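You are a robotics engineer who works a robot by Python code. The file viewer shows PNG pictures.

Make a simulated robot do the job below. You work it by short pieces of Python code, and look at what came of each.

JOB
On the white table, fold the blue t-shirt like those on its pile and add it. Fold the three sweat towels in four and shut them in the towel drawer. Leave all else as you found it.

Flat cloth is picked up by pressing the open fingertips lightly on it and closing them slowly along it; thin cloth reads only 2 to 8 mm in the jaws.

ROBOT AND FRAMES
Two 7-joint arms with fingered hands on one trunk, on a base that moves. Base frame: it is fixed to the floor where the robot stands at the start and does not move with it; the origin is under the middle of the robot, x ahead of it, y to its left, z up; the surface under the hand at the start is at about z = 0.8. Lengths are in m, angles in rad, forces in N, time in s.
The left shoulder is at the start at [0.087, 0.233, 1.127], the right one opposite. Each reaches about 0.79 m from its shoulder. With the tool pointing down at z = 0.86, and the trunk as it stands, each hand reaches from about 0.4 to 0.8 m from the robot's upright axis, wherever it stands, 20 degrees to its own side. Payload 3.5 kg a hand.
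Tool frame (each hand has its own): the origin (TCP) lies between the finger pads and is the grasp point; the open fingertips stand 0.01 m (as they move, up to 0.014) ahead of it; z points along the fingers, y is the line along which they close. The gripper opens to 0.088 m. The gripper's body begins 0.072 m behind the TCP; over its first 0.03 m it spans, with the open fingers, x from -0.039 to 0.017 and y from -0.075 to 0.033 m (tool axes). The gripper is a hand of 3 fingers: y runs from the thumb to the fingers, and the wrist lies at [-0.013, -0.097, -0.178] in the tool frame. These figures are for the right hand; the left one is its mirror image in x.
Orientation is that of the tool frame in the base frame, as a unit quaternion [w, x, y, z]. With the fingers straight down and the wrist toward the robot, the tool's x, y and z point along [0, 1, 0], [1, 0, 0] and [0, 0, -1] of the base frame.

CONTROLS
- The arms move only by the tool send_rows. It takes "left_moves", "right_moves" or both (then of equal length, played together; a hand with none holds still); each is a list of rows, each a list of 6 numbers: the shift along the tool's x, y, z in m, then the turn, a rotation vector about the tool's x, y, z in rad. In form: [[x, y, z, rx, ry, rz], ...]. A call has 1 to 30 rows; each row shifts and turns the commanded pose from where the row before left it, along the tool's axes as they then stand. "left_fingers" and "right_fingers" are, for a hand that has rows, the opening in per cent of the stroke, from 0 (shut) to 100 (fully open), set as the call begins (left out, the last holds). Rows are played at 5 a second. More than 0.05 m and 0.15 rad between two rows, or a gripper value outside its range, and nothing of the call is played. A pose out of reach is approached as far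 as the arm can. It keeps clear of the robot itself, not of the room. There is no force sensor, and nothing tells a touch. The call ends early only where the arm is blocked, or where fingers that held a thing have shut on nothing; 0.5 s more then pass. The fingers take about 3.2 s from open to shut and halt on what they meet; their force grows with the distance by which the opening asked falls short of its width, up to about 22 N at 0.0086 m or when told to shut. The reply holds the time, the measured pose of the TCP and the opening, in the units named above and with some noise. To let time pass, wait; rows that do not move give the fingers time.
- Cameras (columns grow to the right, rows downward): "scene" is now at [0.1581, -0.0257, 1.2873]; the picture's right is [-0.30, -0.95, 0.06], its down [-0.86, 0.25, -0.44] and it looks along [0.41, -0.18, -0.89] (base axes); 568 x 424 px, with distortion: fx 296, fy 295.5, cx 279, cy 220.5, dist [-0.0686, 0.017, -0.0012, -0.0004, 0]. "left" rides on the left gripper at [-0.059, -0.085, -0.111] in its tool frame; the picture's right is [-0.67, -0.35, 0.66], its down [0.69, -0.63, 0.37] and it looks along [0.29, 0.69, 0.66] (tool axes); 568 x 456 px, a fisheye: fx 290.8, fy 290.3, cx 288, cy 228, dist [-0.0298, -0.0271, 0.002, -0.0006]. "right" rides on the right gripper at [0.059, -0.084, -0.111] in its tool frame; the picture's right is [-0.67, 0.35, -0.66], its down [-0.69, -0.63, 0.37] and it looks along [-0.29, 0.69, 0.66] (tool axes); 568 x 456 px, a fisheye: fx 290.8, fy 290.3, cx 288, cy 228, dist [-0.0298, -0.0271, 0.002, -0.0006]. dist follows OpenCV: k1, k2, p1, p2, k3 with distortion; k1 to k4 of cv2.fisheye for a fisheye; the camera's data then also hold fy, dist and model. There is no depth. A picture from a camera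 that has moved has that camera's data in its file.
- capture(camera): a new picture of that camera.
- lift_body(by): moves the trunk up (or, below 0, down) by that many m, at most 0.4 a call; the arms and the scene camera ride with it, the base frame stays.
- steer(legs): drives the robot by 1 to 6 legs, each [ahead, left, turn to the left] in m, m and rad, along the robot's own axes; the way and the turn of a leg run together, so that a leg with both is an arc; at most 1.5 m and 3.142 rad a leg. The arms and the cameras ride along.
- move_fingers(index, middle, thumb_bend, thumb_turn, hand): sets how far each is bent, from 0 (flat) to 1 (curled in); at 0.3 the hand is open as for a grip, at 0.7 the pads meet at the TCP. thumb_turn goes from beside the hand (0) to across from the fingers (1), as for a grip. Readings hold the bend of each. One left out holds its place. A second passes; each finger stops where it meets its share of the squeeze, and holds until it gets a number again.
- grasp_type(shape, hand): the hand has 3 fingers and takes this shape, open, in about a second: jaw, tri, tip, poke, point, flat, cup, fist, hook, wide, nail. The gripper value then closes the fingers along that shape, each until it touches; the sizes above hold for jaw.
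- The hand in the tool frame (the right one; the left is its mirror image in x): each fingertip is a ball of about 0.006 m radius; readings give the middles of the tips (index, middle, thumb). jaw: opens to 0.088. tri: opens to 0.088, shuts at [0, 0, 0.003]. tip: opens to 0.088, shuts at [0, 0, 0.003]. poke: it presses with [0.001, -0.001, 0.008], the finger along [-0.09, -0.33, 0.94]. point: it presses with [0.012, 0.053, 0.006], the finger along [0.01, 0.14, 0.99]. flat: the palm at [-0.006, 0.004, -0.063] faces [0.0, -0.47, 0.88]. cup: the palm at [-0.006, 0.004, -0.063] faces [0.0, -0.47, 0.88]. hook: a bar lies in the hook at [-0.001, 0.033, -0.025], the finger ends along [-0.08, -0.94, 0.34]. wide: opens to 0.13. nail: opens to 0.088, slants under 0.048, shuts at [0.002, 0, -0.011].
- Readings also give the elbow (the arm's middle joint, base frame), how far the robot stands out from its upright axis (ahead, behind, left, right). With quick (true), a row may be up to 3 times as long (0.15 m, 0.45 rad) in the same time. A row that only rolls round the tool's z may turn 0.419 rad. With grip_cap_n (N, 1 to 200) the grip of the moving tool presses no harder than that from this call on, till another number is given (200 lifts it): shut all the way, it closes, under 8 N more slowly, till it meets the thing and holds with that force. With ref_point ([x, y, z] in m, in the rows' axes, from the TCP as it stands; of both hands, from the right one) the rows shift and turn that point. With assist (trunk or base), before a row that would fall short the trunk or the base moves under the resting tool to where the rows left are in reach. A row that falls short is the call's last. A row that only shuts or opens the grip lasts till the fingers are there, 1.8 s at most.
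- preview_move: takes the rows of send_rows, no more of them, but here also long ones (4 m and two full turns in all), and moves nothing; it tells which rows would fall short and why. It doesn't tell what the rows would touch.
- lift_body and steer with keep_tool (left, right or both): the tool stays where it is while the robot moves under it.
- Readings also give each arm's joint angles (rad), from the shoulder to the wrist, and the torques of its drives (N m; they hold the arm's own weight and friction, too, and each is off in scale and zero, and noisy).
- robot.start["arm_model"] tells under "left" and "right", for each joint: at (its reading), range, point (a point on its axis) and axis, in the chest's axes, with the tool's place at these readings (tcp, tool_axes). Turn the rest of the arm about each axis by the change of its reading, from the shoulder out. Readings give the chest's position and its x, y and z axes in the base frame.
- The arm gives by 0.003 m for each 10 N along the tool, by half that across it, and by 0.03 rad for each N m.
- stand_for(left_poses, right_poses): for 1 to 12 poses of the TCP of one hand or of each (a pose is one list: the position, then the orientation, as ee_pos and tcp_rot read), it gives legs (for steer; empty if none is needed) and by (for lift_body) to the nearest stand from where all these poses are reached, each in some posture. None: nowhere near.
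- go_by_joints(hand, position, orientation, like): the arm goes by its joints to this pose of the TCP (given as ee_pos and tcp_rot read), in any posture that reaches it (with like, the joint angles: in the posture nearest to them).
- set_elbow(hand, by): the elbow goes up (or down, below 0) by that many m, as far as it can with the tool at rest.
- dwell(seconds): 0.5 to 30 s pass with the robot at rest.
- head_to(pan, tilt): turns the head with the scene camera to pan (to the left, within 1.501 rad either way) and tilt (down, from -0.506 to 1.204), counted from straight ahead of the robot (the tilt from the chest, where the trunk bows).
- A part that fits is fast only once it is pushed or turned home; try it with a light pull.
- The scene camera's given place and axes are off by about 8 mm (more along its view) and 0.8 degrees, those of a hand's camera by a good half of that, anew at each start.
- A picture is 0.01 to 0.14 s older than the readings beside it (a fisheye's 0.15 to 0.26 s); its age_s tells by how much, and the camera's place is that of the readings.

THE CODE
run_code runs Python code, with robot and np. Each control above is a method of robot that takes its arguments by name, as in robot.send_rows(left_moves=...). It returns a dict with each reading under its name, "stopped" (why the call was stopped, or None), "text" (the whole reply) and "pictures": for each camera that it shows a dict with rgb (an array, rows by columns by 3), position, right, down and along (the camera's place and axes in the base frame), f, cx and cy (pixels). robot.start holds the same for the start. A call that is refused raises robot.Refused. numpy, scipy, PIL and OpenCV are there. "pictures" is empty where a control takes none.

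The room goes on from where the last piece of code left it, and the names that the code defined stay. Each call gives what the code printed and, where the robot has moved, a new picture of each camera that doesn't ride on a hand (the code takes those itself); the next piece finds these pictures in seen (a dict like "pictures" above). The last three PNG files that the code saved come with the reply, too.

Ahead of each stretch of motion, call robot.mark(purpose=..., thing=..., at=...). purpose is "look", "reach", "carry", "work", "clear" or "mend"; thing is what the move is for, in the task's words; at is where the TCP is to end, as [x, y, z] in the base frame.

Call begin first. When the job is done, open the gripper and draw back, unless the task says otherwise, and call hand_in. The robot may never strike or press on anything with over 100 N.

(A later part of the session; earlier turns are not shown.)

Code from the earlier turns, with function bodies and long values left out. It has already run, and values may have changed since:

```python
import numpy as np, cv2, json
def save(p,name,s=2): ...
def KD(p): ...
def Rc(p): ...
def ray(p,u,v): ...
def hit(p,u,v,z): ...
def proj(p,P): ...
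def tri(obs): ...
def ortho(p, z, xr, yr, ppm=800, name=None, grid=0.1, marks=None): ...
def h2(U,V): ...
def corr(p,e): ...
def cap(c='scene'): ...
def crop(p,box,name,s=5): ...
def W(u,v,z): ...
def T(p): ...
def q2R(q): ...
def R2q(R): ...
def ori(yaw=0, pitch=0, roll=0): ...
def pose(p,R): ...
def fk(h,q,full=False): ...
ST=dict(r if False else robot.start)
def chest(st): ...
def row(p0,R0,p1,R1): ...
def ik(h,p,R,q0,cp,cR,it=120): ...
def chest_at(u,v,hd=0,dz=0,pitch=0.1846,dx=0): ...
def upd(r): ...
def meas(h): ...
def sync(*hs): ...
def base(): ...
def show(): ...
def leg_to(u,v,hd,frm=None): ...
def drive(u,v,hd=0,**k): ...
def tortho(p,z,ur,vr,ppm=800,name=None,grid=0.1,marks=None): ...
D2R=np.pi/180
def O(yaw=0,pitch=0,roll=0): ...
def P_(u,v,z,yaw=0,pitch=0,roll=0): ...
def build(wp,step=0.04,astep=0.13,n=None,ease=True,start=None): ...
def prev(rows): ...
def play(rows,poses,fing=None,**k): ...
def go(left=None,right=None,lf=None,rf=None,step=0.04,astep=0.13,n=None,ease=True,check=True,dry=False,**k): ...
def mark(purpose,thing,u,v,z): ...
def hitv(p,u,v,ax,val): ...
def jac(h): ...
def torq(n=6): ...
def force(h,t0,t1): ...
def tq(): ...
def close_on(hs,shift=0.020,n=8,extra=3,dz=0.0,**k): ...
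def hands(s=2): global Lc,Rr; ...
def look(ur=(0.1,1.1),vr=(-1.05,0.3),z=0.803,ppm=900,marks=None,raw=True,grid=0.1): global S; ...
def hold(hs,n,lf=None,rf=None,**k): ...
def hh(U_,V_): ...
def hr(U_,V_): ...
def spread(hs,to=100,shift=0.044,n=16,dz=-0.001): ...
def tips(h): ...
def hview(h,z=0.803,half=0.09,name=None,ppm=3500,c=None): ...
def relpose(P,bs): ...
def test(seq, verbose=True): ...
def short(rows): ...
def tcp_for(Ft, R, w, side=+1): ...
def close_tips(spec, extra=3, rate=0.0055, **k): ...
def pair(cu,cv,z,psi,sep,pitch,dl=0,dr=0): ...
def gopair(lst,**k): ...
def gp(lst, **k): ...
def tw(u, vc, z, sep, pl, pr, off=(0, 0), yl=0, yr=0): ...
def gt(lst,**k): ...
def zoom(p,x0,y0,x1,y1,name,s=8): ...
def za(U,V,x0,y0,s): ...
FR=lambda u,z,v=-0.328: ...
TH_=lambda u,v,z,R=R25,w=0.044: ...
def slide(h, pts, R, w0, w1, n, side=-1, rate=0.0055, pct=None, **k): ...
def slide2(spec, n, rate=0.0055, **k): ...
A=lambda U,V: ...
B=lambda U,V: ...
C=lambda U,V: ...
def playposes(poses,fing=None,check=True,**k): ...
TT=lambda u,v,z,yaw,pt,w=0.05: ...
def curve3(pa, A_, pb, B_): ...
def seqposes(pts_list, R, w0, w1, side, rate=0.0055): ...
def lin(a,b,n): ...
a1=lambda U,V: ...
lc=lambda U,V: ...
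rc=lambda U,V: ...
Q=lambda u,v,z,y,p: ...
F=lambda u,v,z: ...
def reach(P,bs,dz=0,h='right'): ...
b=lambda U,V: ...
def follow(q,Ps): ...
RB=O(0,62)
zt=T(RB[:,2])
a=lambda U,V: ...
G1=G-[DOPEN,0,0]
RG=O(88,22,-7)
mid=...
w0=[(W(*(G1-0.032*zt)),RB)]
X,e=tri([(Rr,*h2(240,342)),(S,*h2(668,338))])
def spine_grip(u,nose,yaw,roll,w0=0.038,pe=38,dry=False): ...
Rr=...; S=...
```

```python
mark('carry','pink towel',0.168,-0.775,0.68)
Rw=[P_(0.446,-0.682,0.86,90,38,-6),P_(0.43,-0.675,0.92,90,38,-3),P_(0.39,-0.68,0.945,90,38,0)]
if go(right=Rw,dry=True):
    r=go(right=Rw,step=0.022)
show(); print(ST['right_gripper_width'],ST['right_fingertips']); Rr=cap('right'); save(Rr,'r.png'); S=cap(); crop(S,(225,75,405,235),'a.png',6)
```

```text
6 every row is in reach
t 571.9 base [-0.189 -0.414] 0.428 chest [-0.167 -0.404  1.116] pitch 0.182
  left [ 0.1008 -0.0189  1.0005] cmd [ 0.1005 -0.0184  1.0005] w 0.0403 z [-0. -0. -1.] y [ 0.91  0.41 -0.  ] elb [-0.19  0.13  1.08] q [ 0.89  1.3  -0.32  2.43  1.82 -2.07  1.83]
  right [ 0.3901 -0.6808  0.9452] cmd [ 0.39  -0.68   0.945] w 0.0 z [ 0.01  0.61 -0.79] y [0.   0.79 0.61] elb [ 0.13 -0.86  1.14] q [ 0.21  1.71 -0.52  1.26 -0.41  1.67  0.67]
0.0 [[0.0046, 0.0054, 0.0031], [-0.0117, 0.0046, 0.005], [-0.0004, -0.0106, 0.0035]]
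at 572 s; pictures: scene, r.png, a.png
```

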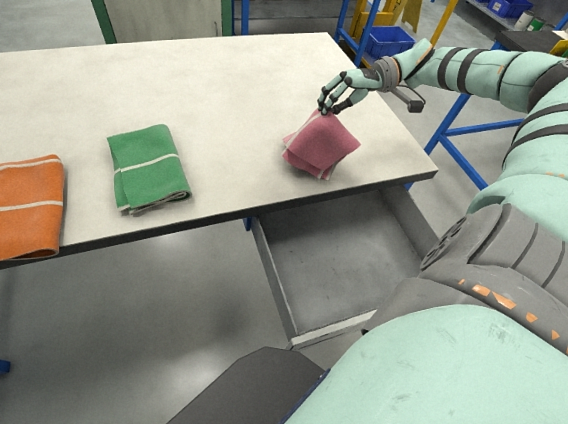

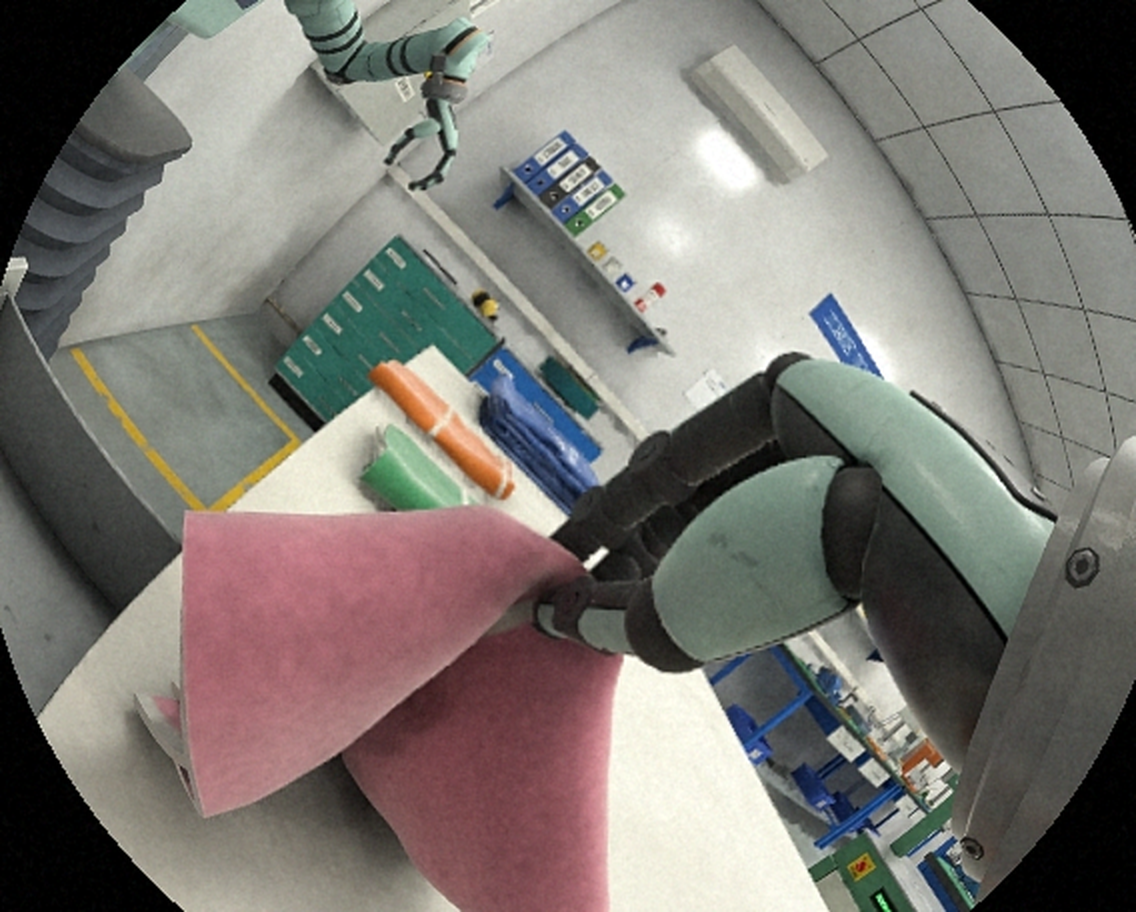

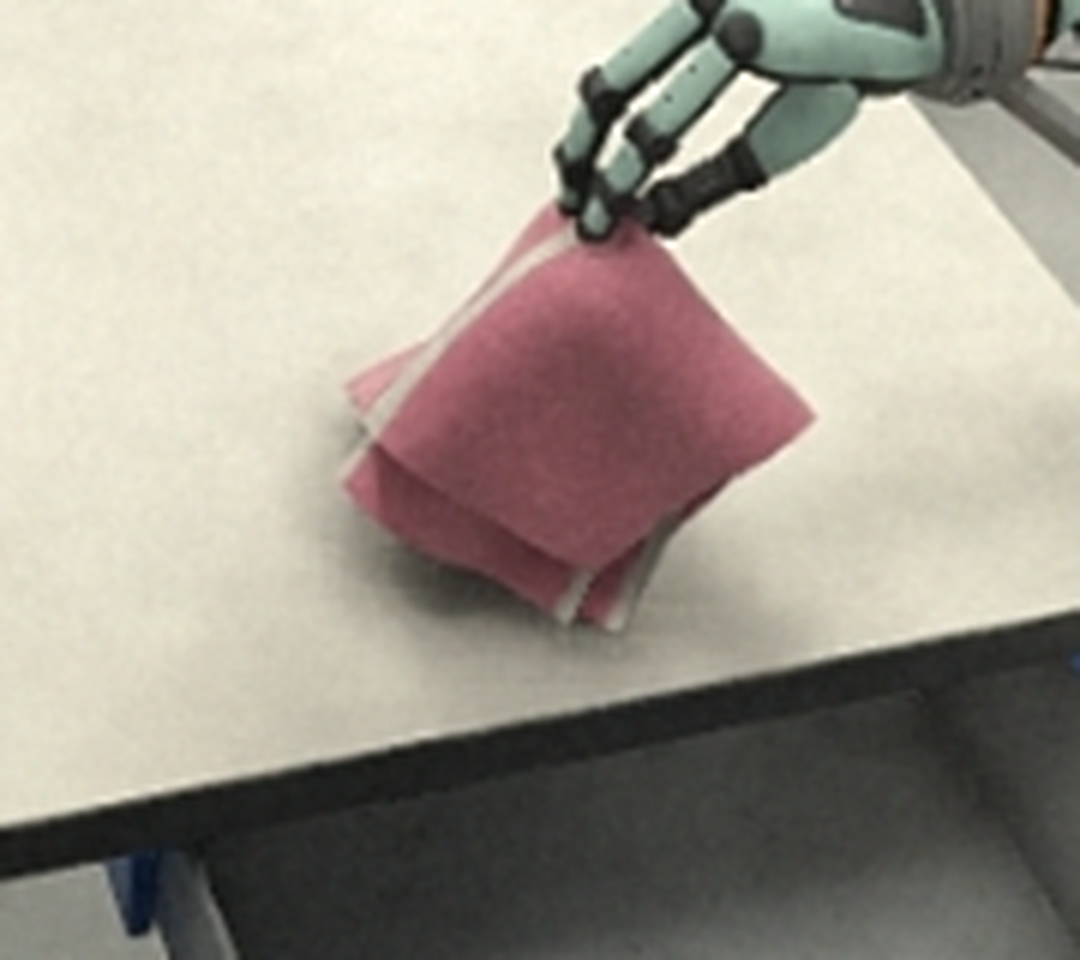

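```python
a=lambda U,V:(S,*za(U,V,225,75,6)); rr=lambda U,V:(Rr,*h2(U,V))
for nm,obs in dict(spine_near=[a(815,418),rr(185,512)],c1=[a(622,628),rr(203,815)],c2=[a(570,628),rr(135,693)],c3=[a(622,628),rr(135,693)],mid=[a(345,487),rr(343,755)]).items():
    X,e=tri(obs); print(nm,np.round(T(X),4),np.round(e,4))
Lc=cap('left'); print(np.array(proj(Lc,W(0.39,-0.68,0.9))).ravel()[:2]*2)
```

```text
spine_near [ 0.3144 -0.7337  0.9166] [0.0003 0.0003]
c1 [ 0.3571 -0.7107  0.7832] [0.011 0.011]
c2 [ 0.3286 -0.6837  0.801 ] [0.0071 0.0071]
c3 [ 0.3237 -0.6956  0.8108] [0.0004 0.0004]
mid [ 0.4221 -0.6253  0.792 ] [0.0089 0.0089]
[ 23802.6776 -17011.5672]
at 572 s; pictures: none, as the robot has not moved
```

```python
UD=0.167
carry=[P_(0.27,-0.645,0.955,90,36),P_(0.185,-0.61,0.925,90,34),P_(UD,-0.602,0.84,90,32),P_(UD,-0.612,0.783,90,31)]
layp=[P_(UD,-0.665,0.763,90,30),P_(UD,-0.72,0.728,90,27),P_(UD,-0.752,0.695,90,23),P_(UD,-0.762,0.68,90,20)]
if go(right=carry+layp,dry=True):
    mark('carry','pink towel',UD,-0.762,0.68)
    r=go(right=carry+layp[:2],step=0.025)
show(); print(ST['right_fingertips']); Rr=cap('right'); save(Rr,'r.png'); S=cap(); crop(S,(235,175,455,350),'a.png',5)
```

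```text
16 every row is in reach
t 577.2 base [-0.189 -0.414] 0.428 chest [-0.167 -0.405  1.116] pitch 0.181
  left [ 0.1007 -0.0189  1.0005] cmd [ 0.1005 -0.0184  1.0005] w 0.0403 z [-0. -0. -1.] y [ 0.91  0.41 -0.  ] elb [-0.19  0.13  1.08] q [ 0.89  1.29 -0.32  2.42  1.82 -2.07  1.83]
  right [ 0.1671 -0.7206  0.7275] cmd [ 0.167 -0.72   0.728] w 0.0 z [ 0.    0.45 -0.89] y [0.   0.89 0.45] elb [ 0.09 -0.88  1.12] q [-0.18  1.68 -0.96  1.65 -0.04  1.25 -0.05]
[[0.0045, 0.0045, 0.003], [-0.0097, 0.0041, 0.0041], [-0.0004, -0.0106, 0.0035]]
at 577 s; pictures: scene, r.png, a.png
```

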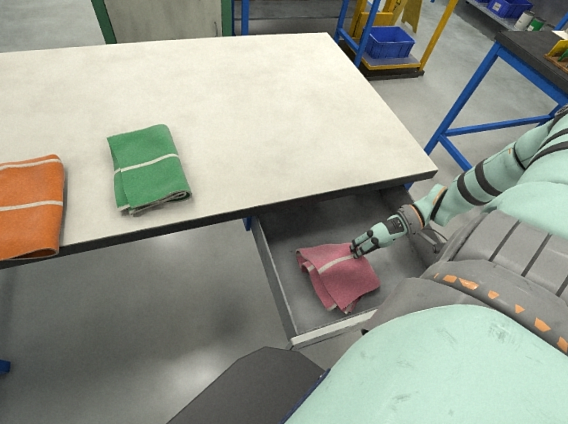

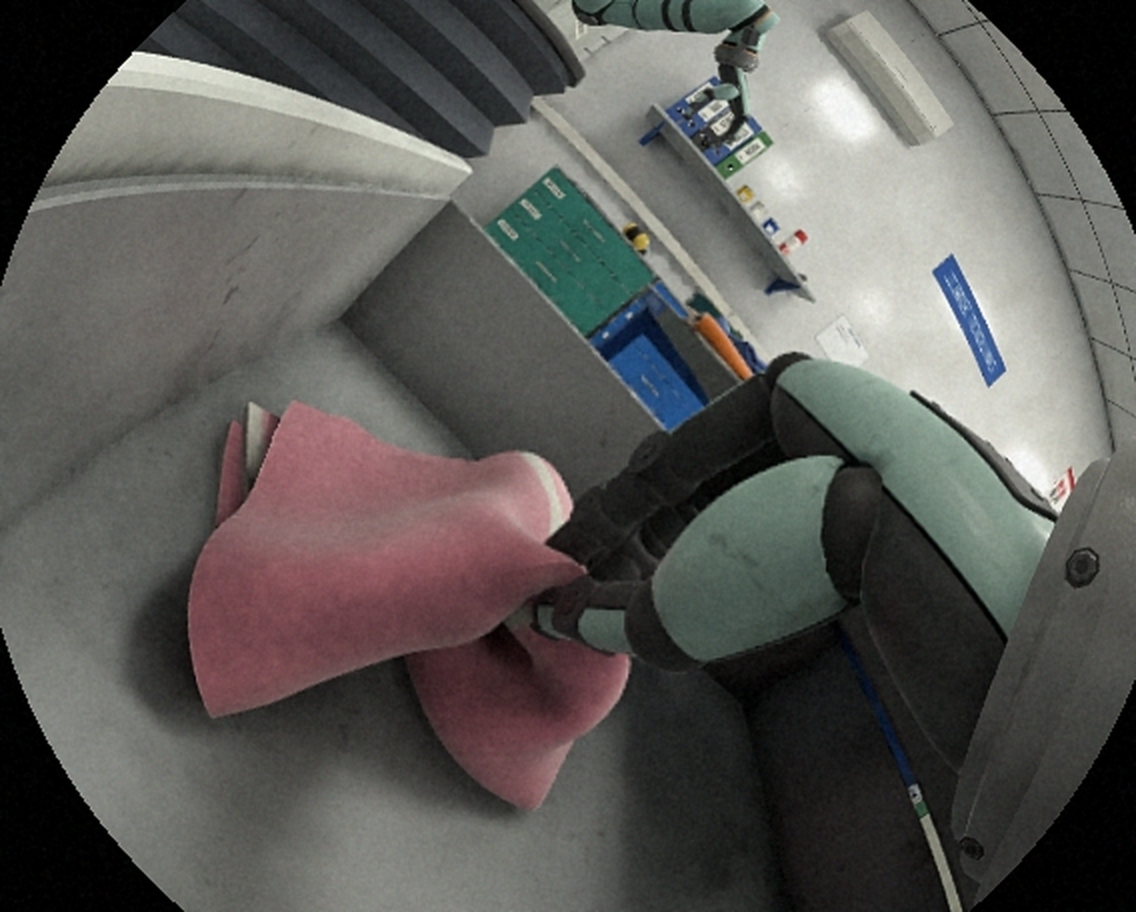

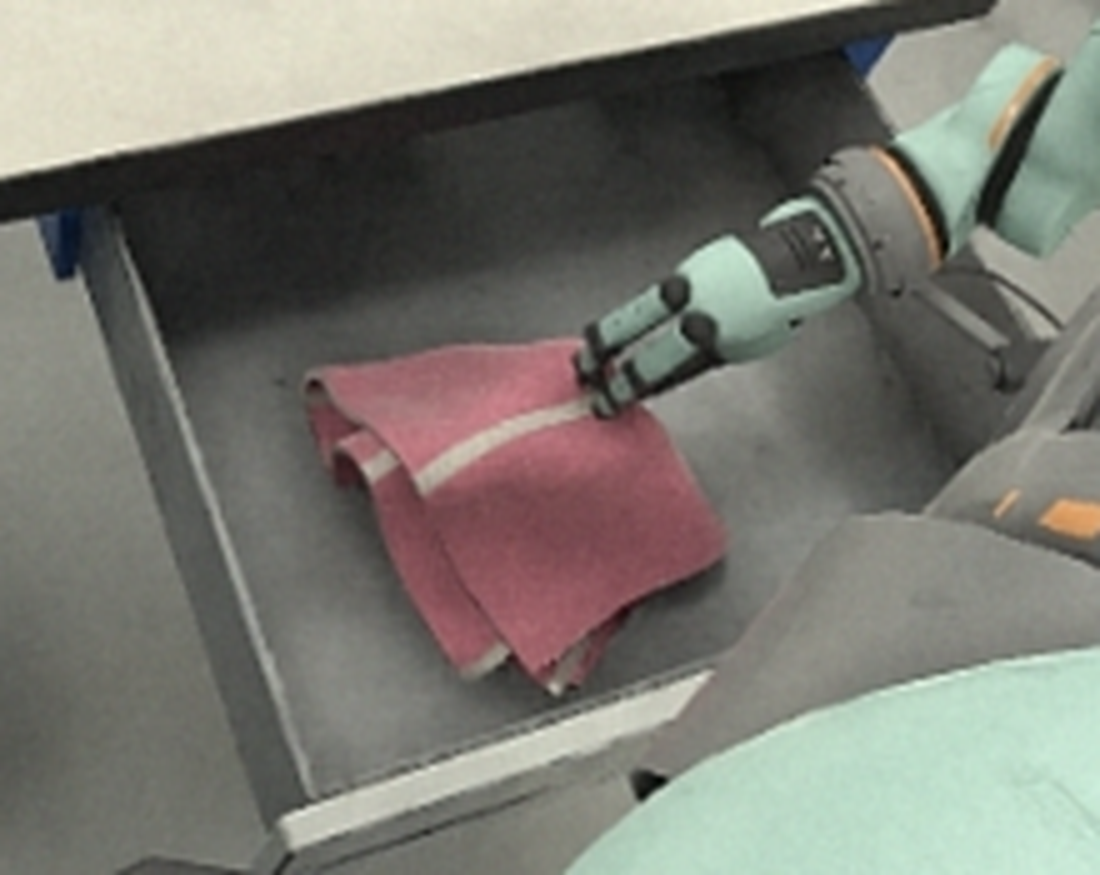

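```python
r=go(right=[P_(UD-0.002,-0.752,0.712,90,25),P_(UD-0.004,-0.772,0.69,90,21)],n=6)
show(); print(ST['right_fingertips']); Rr=cap('right'); save(Rr,'r.png'); S=cap(); crop(S,(235,175,455,350),'a.png',5)
tortho(S,0.66,(0.0,0.38),(-0.97,-0.5),2000,'o.png',0.05,None)
```

```text
t 578.9 base [-0.189 -0.414] 0.428 chest [-0.167 -0.405  1.116] pitch 0.181
  left [ 0.1007 -0.0189  1.0005] cmd [ 0.1005 -0.0184  1.0005] w 0.0403 z [-0. -0. -1.] y [ 0.91  0.41 -0.  ] elb [-0.19  0.13  1.08] q [ 0.89  1.29 -0.32  2.42  1.82 -2.07  1.83]
  right [ 0.1639 -0.7726  0.6901] cmd [ 0.163 -0.772  0.69 ] w 0.0 z [ 0.01  0.36 -0.93] y [0.   0.93 0.36] elb [ 0.08 -0.89  1.09] q [-0.16  1.6  -0.99  1.45 -0.13  1.28 -0.04]
[[0.0045, 0.0038, 0.0027], [-0.0097, 0.0041, 0.0041], [-0.0004, -0.0106, 0.0035]]
at 579 s; pictures: scene, r.png, a.png, o.png
```

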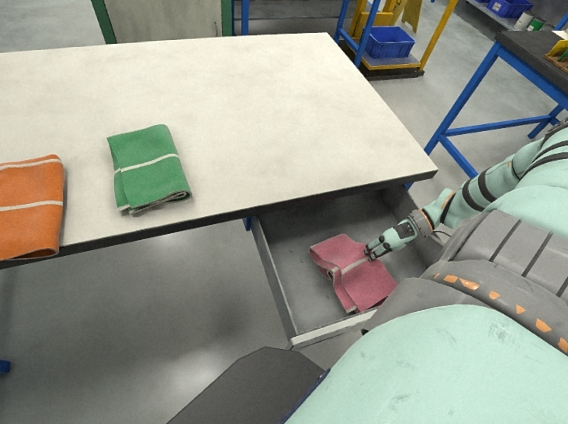

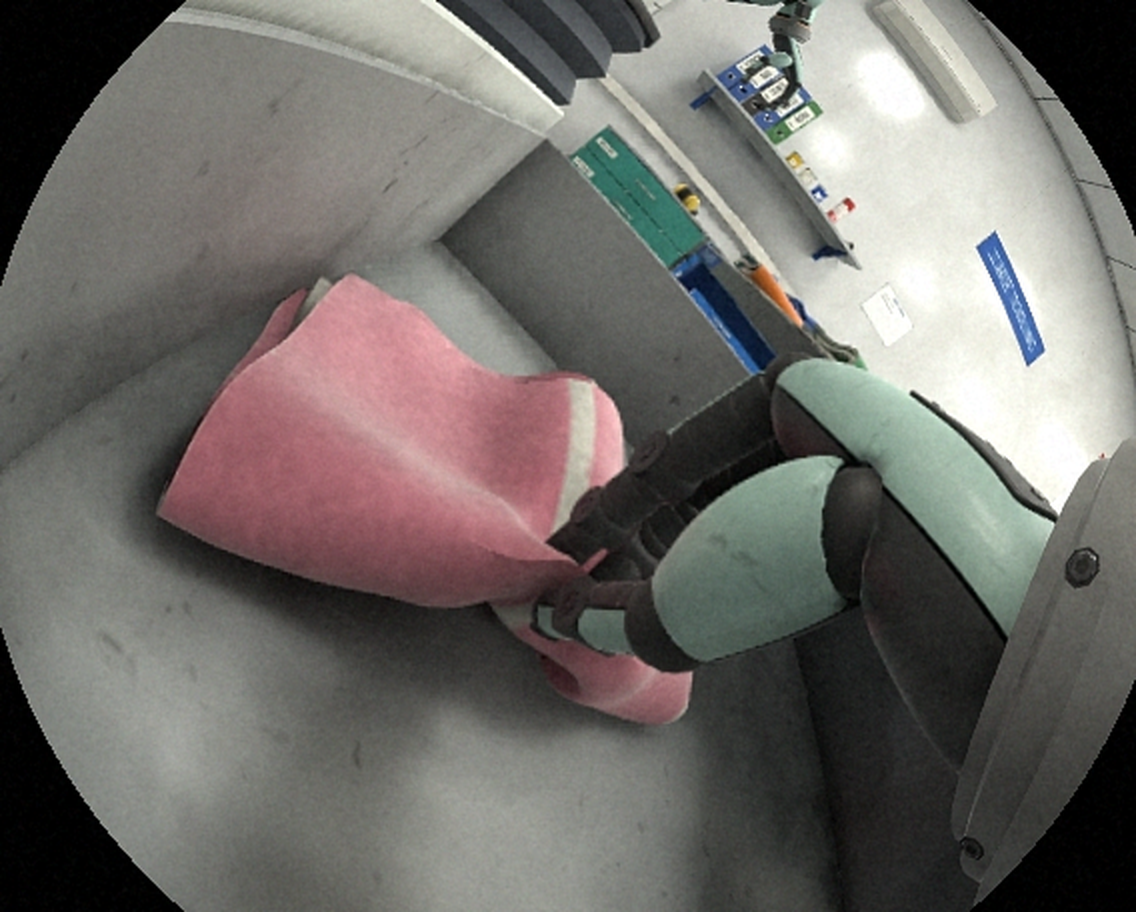

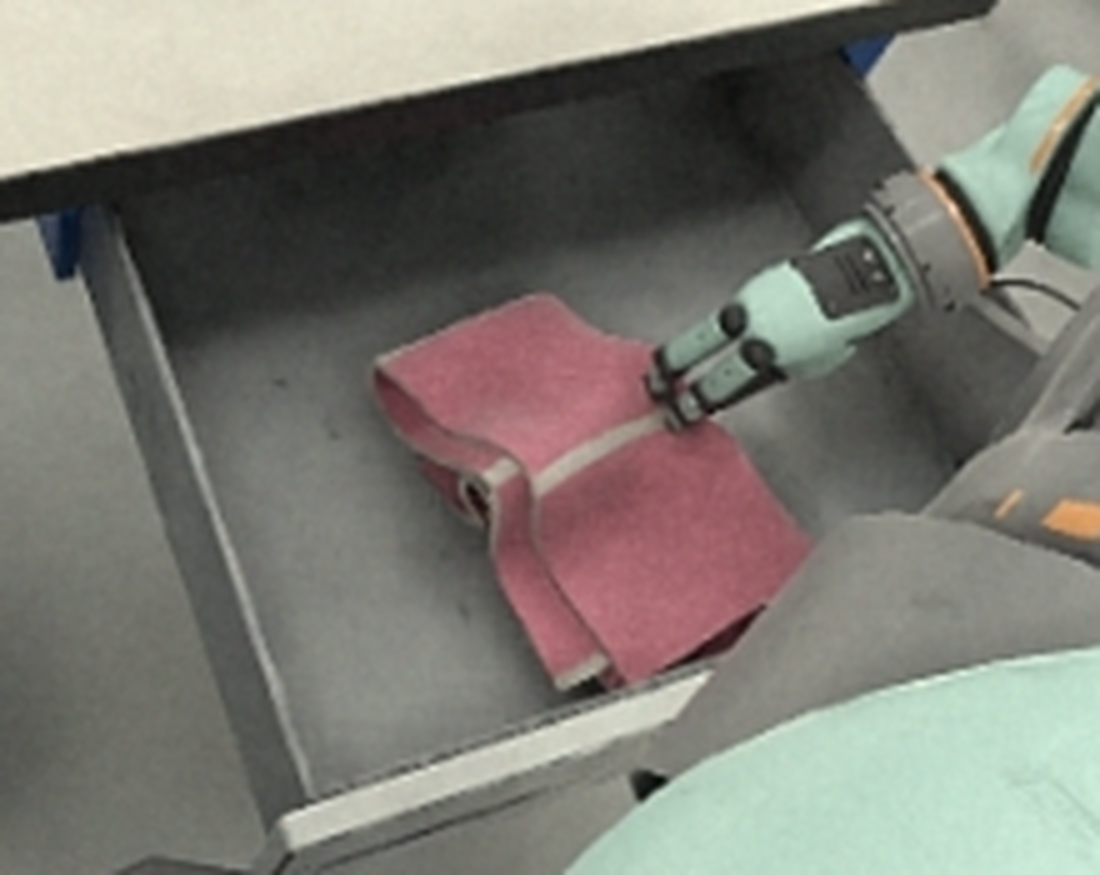

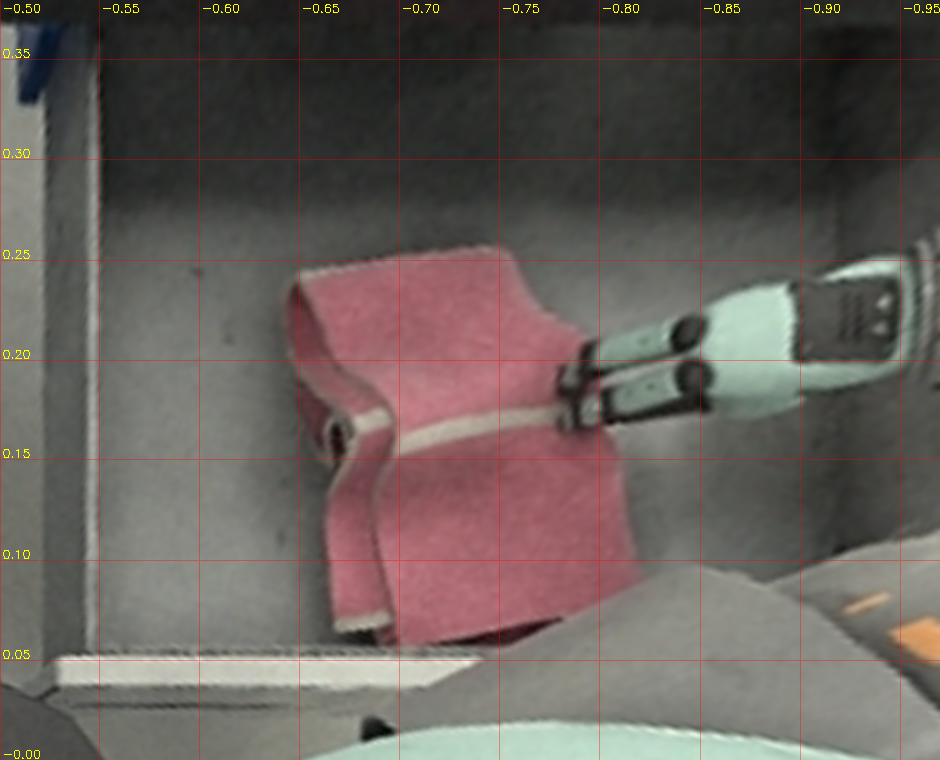

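```python
Rq=O(90,21)
pr=lin((0.163,-0.780,0.684),(0.163,-0.783,0.680),3)+lin((0.163,-0.783,0.680),(0.163,-0.812,0.688),5)
mark('clear','pink towel',0.17,-0.78,0.75)
r=playposes({'right':seqposes(pr,Rq,0.003,0.030,-1)},{'right':34})
r=go(right=[P_(0.165,-0.792,0.72,90,17),P_(0.17,-0.78,0.745,90,12,-5)],n=4)
show(); Rr=cap('right'); save(Rr,'r.png'); S=cap(); crop(S,(235,175,455,350),'a.png',5)
tortho(S,0.66,(0.0,0.38),(-0.97,-0.5),2000,'o.png',0.05,None)
```

```text
t 582.0 base [-0.189 -0.414] 0.428 chest [-0.167 -0.404  1.116] pitch 0.181
  left [ 0.1008 -0.0187  1.0004] cmd [ 0.1005 -0.0184  1.0005] w 0.0403 z [-0. -0. -1.] y [ 0.91  0.41 -0.  ] elb [-0.19  0.13  1.08] q [ 0.89  1.29 -0.32  2.42  1.82 -2.07  1.83]
  right [ 0.1706 -0.7804  0.745 ] cmd [ 0.17  -0.78   0.745] w 0.0308 z [ 0.09  0.2  -0.97] y [-0.    0.98  0.2 ] elb [ 0.1  -0.87  1.18] q [-0.3   1.9  -0.97  1.75  0.19  1.08 -0.19]
at 582 s; pictures: scene, r.png, a.png, o.png
```

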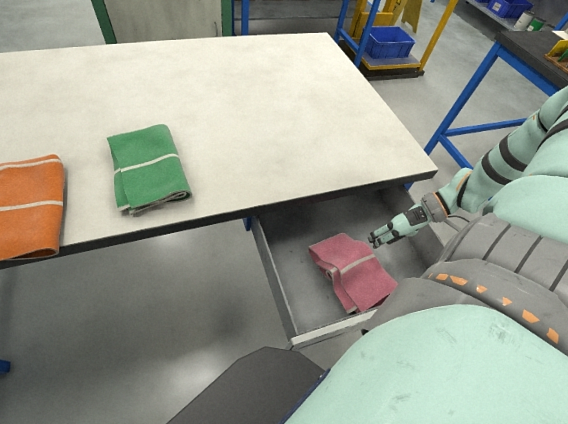

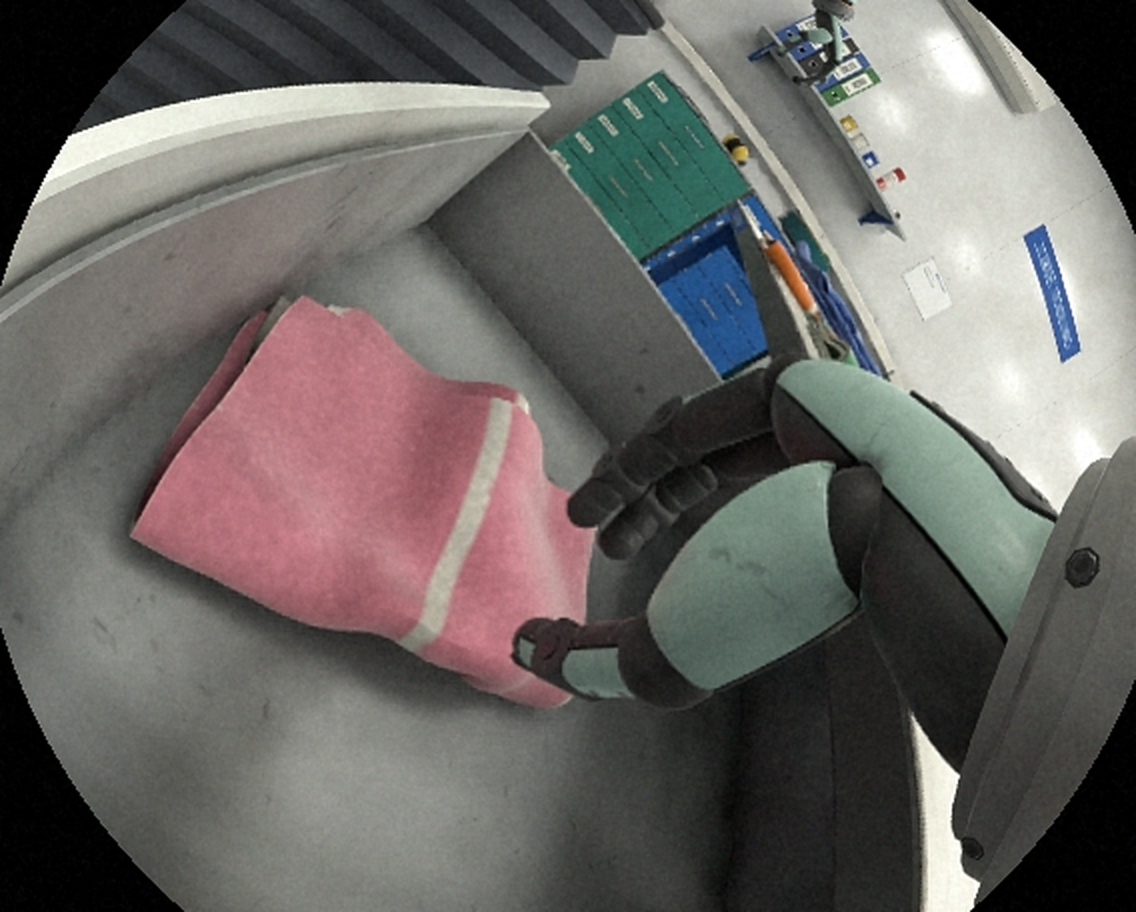

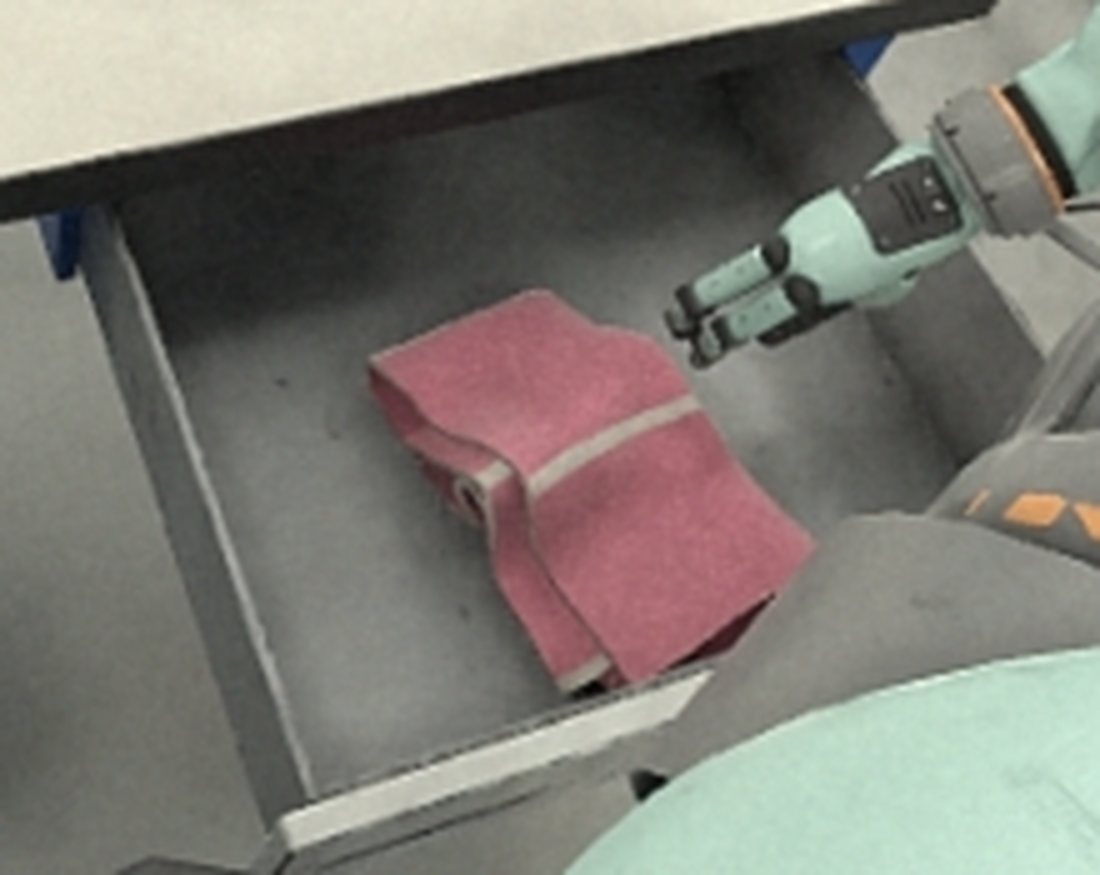

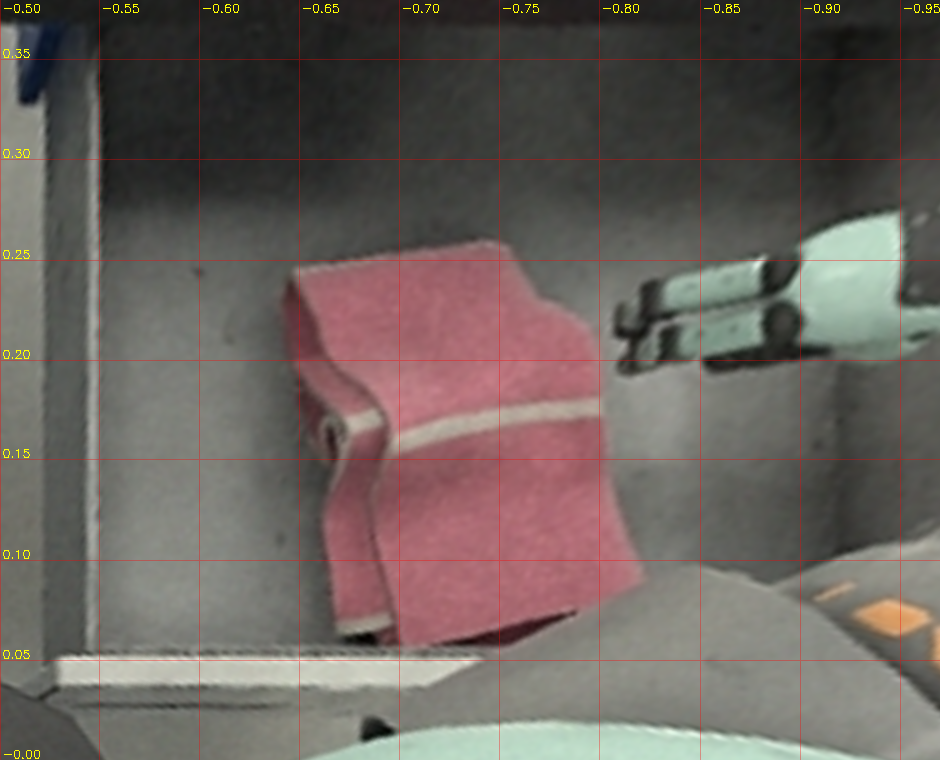

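```python
print(T(Rr['position']))
print(hitv(Rr,*h2(425,222),1,-0.531),hitv(Rr,*h2(528,131),1,-0.531),hitv(Rr,*h2(520,345),1,-0.531))
a=lambda U,V:(S,*za(U,V,235,175,5)); rr=lambda U,V:(Rr,*h2(U,V))
for nm,obs in dict(spine_near=[a(818,545),rr(132,537)],stripe_top=[a(533,490),rr(500,400)],stripe_spine=[a(695,402),rr(425,630)],farL=[a(372,358),rr(592,528)]).items():
    X,e=tri(obs); print(nm,np.round(T(X),4),np.round(e,4))
RS_=O(90,8,-20)
go(right=[P_(0.215,-0.725,0.72,90,9,-16),(W(0.232,-0.705,0.685),RS_),(W(0.232,-0.705,0.662),RS_),(W(0.277,-0.725,0.662),RS_)],dry=True)
```

```text
[ 0.1007 -0.8854  0.8287]
[ 0.0462 -0.531   0.6466] [ 0.0452 -0.531   0.7412] [ 0.1552 -0.531   0.6417]
spine_near [ 0.0856 -0.822   0.6625] [0.0032 0.0032]
stripe_top [ 0.1458 -0.6806  0.6962] [0.0007 0.0007]
stripe_spine [ 0.1689 -0.7848  0.6845] [0.0011 0.0011]
farL [ 0.2425 -0.6464  0.6646] [0.0002 0.0002]
7 every row is in reach
at 582 s; pictures: scene
```

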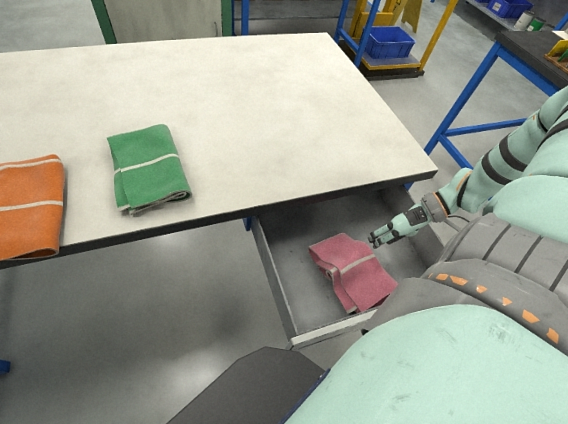

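```python
RS_=O(90,8,-27)
dn=[P_(0.21,-0.725,0.725,90,9,-20),(W(0.226,-0.703,0.69),RS_),(W(0.227,-0.70,0.672),RS_)]
if go(right=dn+[(W(0.228,-0.70,0.662),RS_),(W(0.277,-0.715,0.662),RS_)],dry=True):
    mark('mend','pink towel',0.277,-0.715,0.662)
    r=go(right=dn,rf=0,n=8,grip_cap_n=13)
    tb=tq(); r=go(right=[(W(0.228,-0.70,0.6625),RS_)],n=2,ease=False); print(force('right',tb,tq()),T(meas('right')[0]),np.round(tips('right'),4))
    r=go(right=[(W(0.277,-0.715,0.6625),RS_)],n=7)
show(); Rr=cap('right'); save(Rr,'r.png'); S=cap(); crop(S,(235,175,455,350),'a.png',5)
tortho(S,0.66,(0.0,0.38),(-0.97,-0.5),2000,'o.png',0.05,None)
```

```text
8 every row is in reach
[-0.533  -0.3526  3.1181] [ 0.2284 -0.7008  0.6634] [[ 0.2254 -0.7004  0.6581]
 [ 0.2384 -0.7036  0.6654]
 [ 0.231  -0.7003  0.6631]]
t 586.7 base [-0.189 -0.414] 0.428 chest [-0.167 -0.404  1.116] pitch 0.181
  left [ 0.1007 -0.0186  1.0004] cmd [ 0.1005 -0.0184  1.0005] w 0.0403 z [-0. -0. -1.] y [ 0.91  0.41 -0.  ] elb [-0.19  0.13  1.08] q [ 0.89  1.29 -0.32  2.42  1.82 -2.07  1.83]
  right [ 0.2782 -0.716   0.6637] cmd [ 0.277  -0.715   0.6625] w 0.0 z [ 0.46  0.12 -0.88] y [0.   0.99 0.14] elb [ 0.1  -0.88  1.08] q [-0.    1.55 -0.98  1.63  0.48  0.65 -0.43]
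at 588 s; pictures: scene, r.png, a.png, o.png
```

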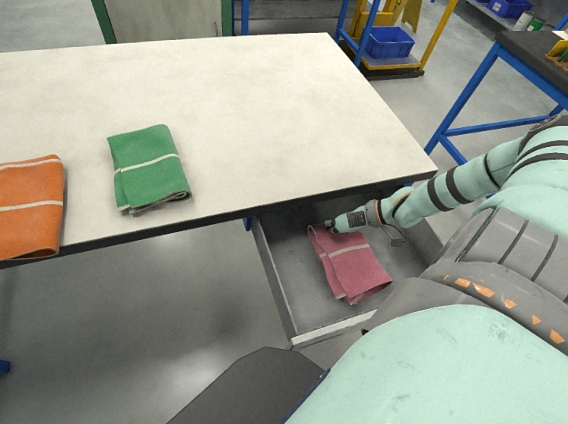

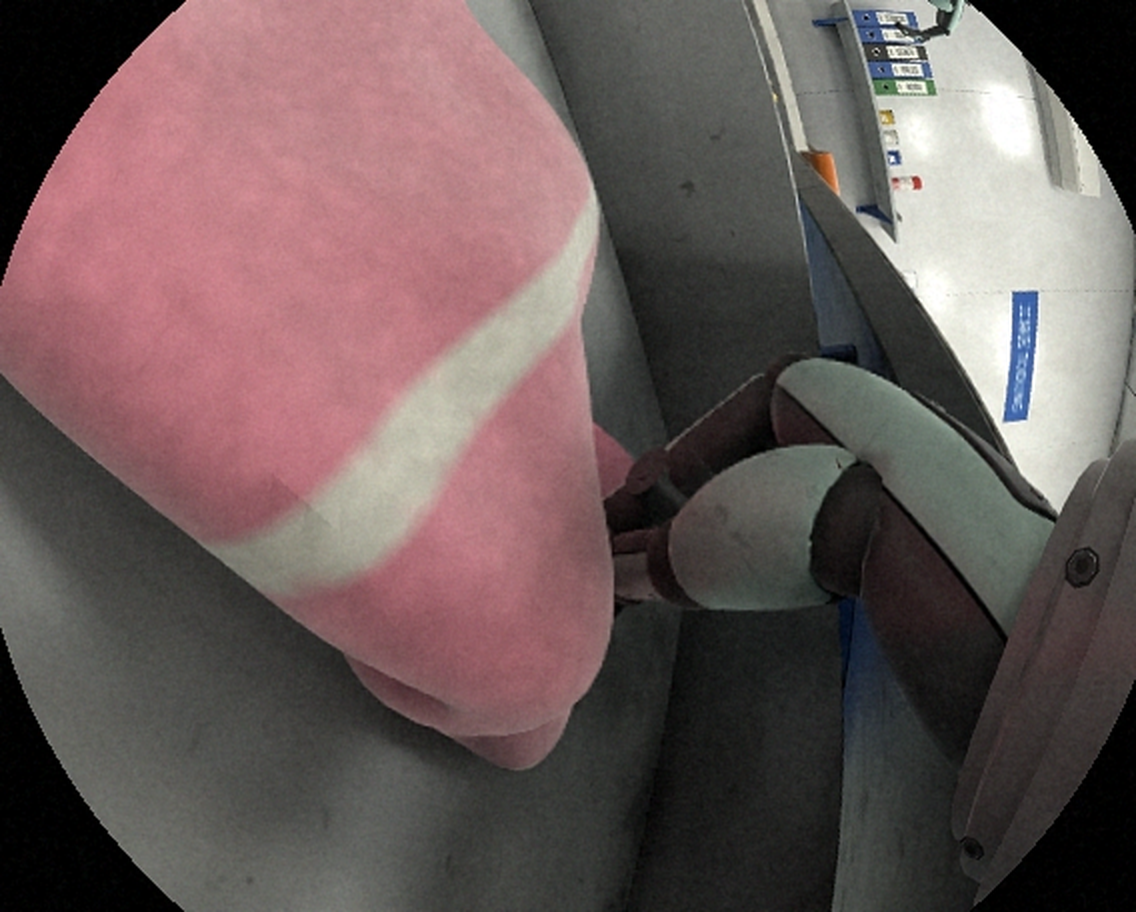

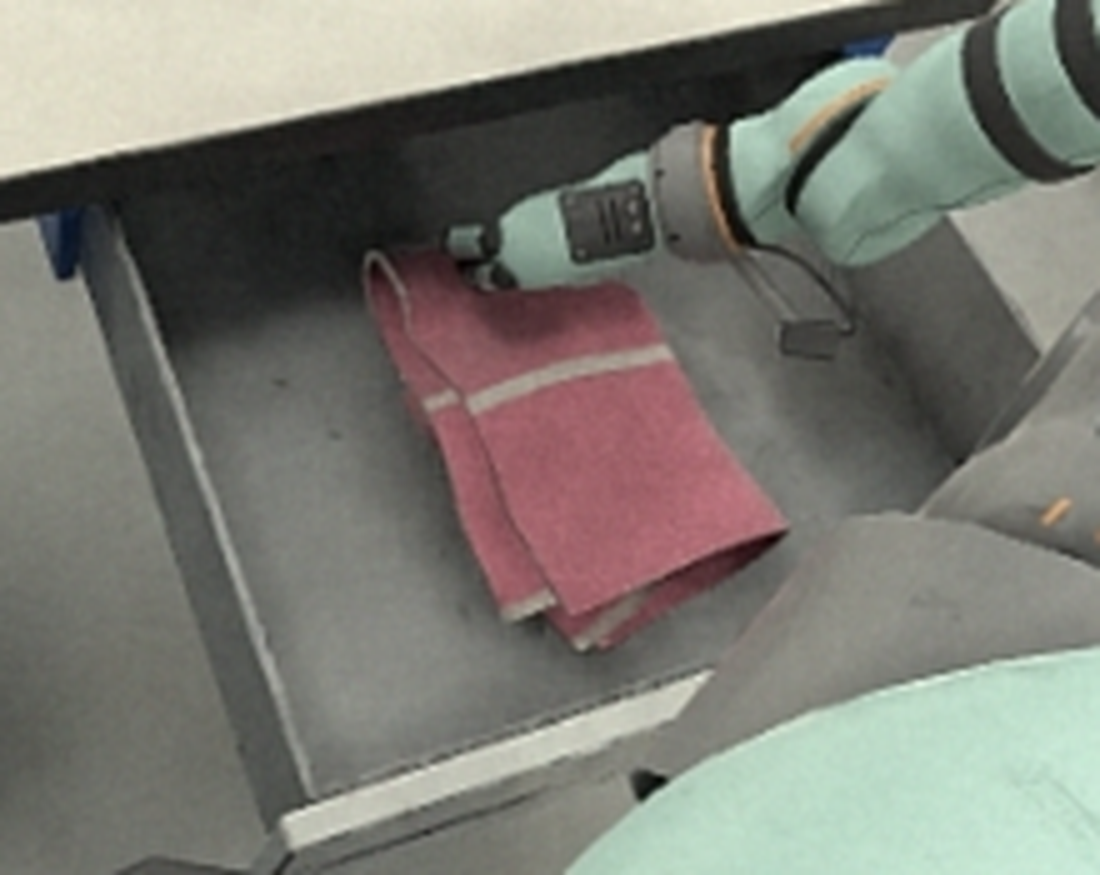

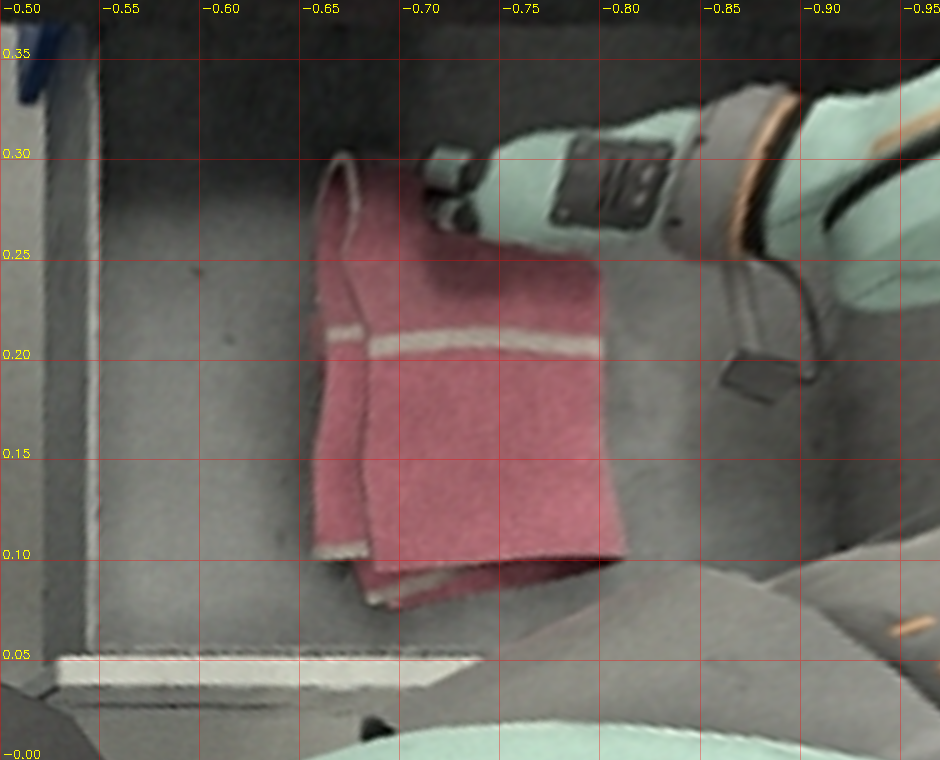

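```python
r=go(right=[(W(0.277,-0.715,0.685),RS_),P_(0.268,-0.745,0.715,90,3,-30)],n=5)
show(); Rr=cap('right'); save(Rr,'r.png'); S=cap(); crop(S,(275,195,425,315),'a.png',7)
tortho(S,0.66,(0.0,0.38),(-0.97,-0.5),2000,'o.png',0.05,None)
```

```text
t 591.0 base [-0.189 -0.414] 0.428 chest [-0.167 -0.404  1.116] pitch 0.181
  left [ 0.1007 -0.0188  1.0004] cmd [ 0.1005 -0.0184  1.0005] w 0.0403 z [-0. -0. -1.] y [ 0.91  0.41 -0.  ] elb [-0.19  0.13  1.08] q [ 0.89  1.29 -0.32  2.42  1.82 -2.07  1.83]
  right [ 0.2685 -0.7462  0.7158] cmd [ 0.268 -0.745  0.715] w 0.0 z [ 0.5   0.05 -0.86] y [0.   1.   0.05] elb [ 0.1  -0.88  1.14] q [-0.21  1.77 -0.87  1.81  0.72  0.67 -0.67]
at 592 s; pictures: scene, r.png, a.png, o.png
```

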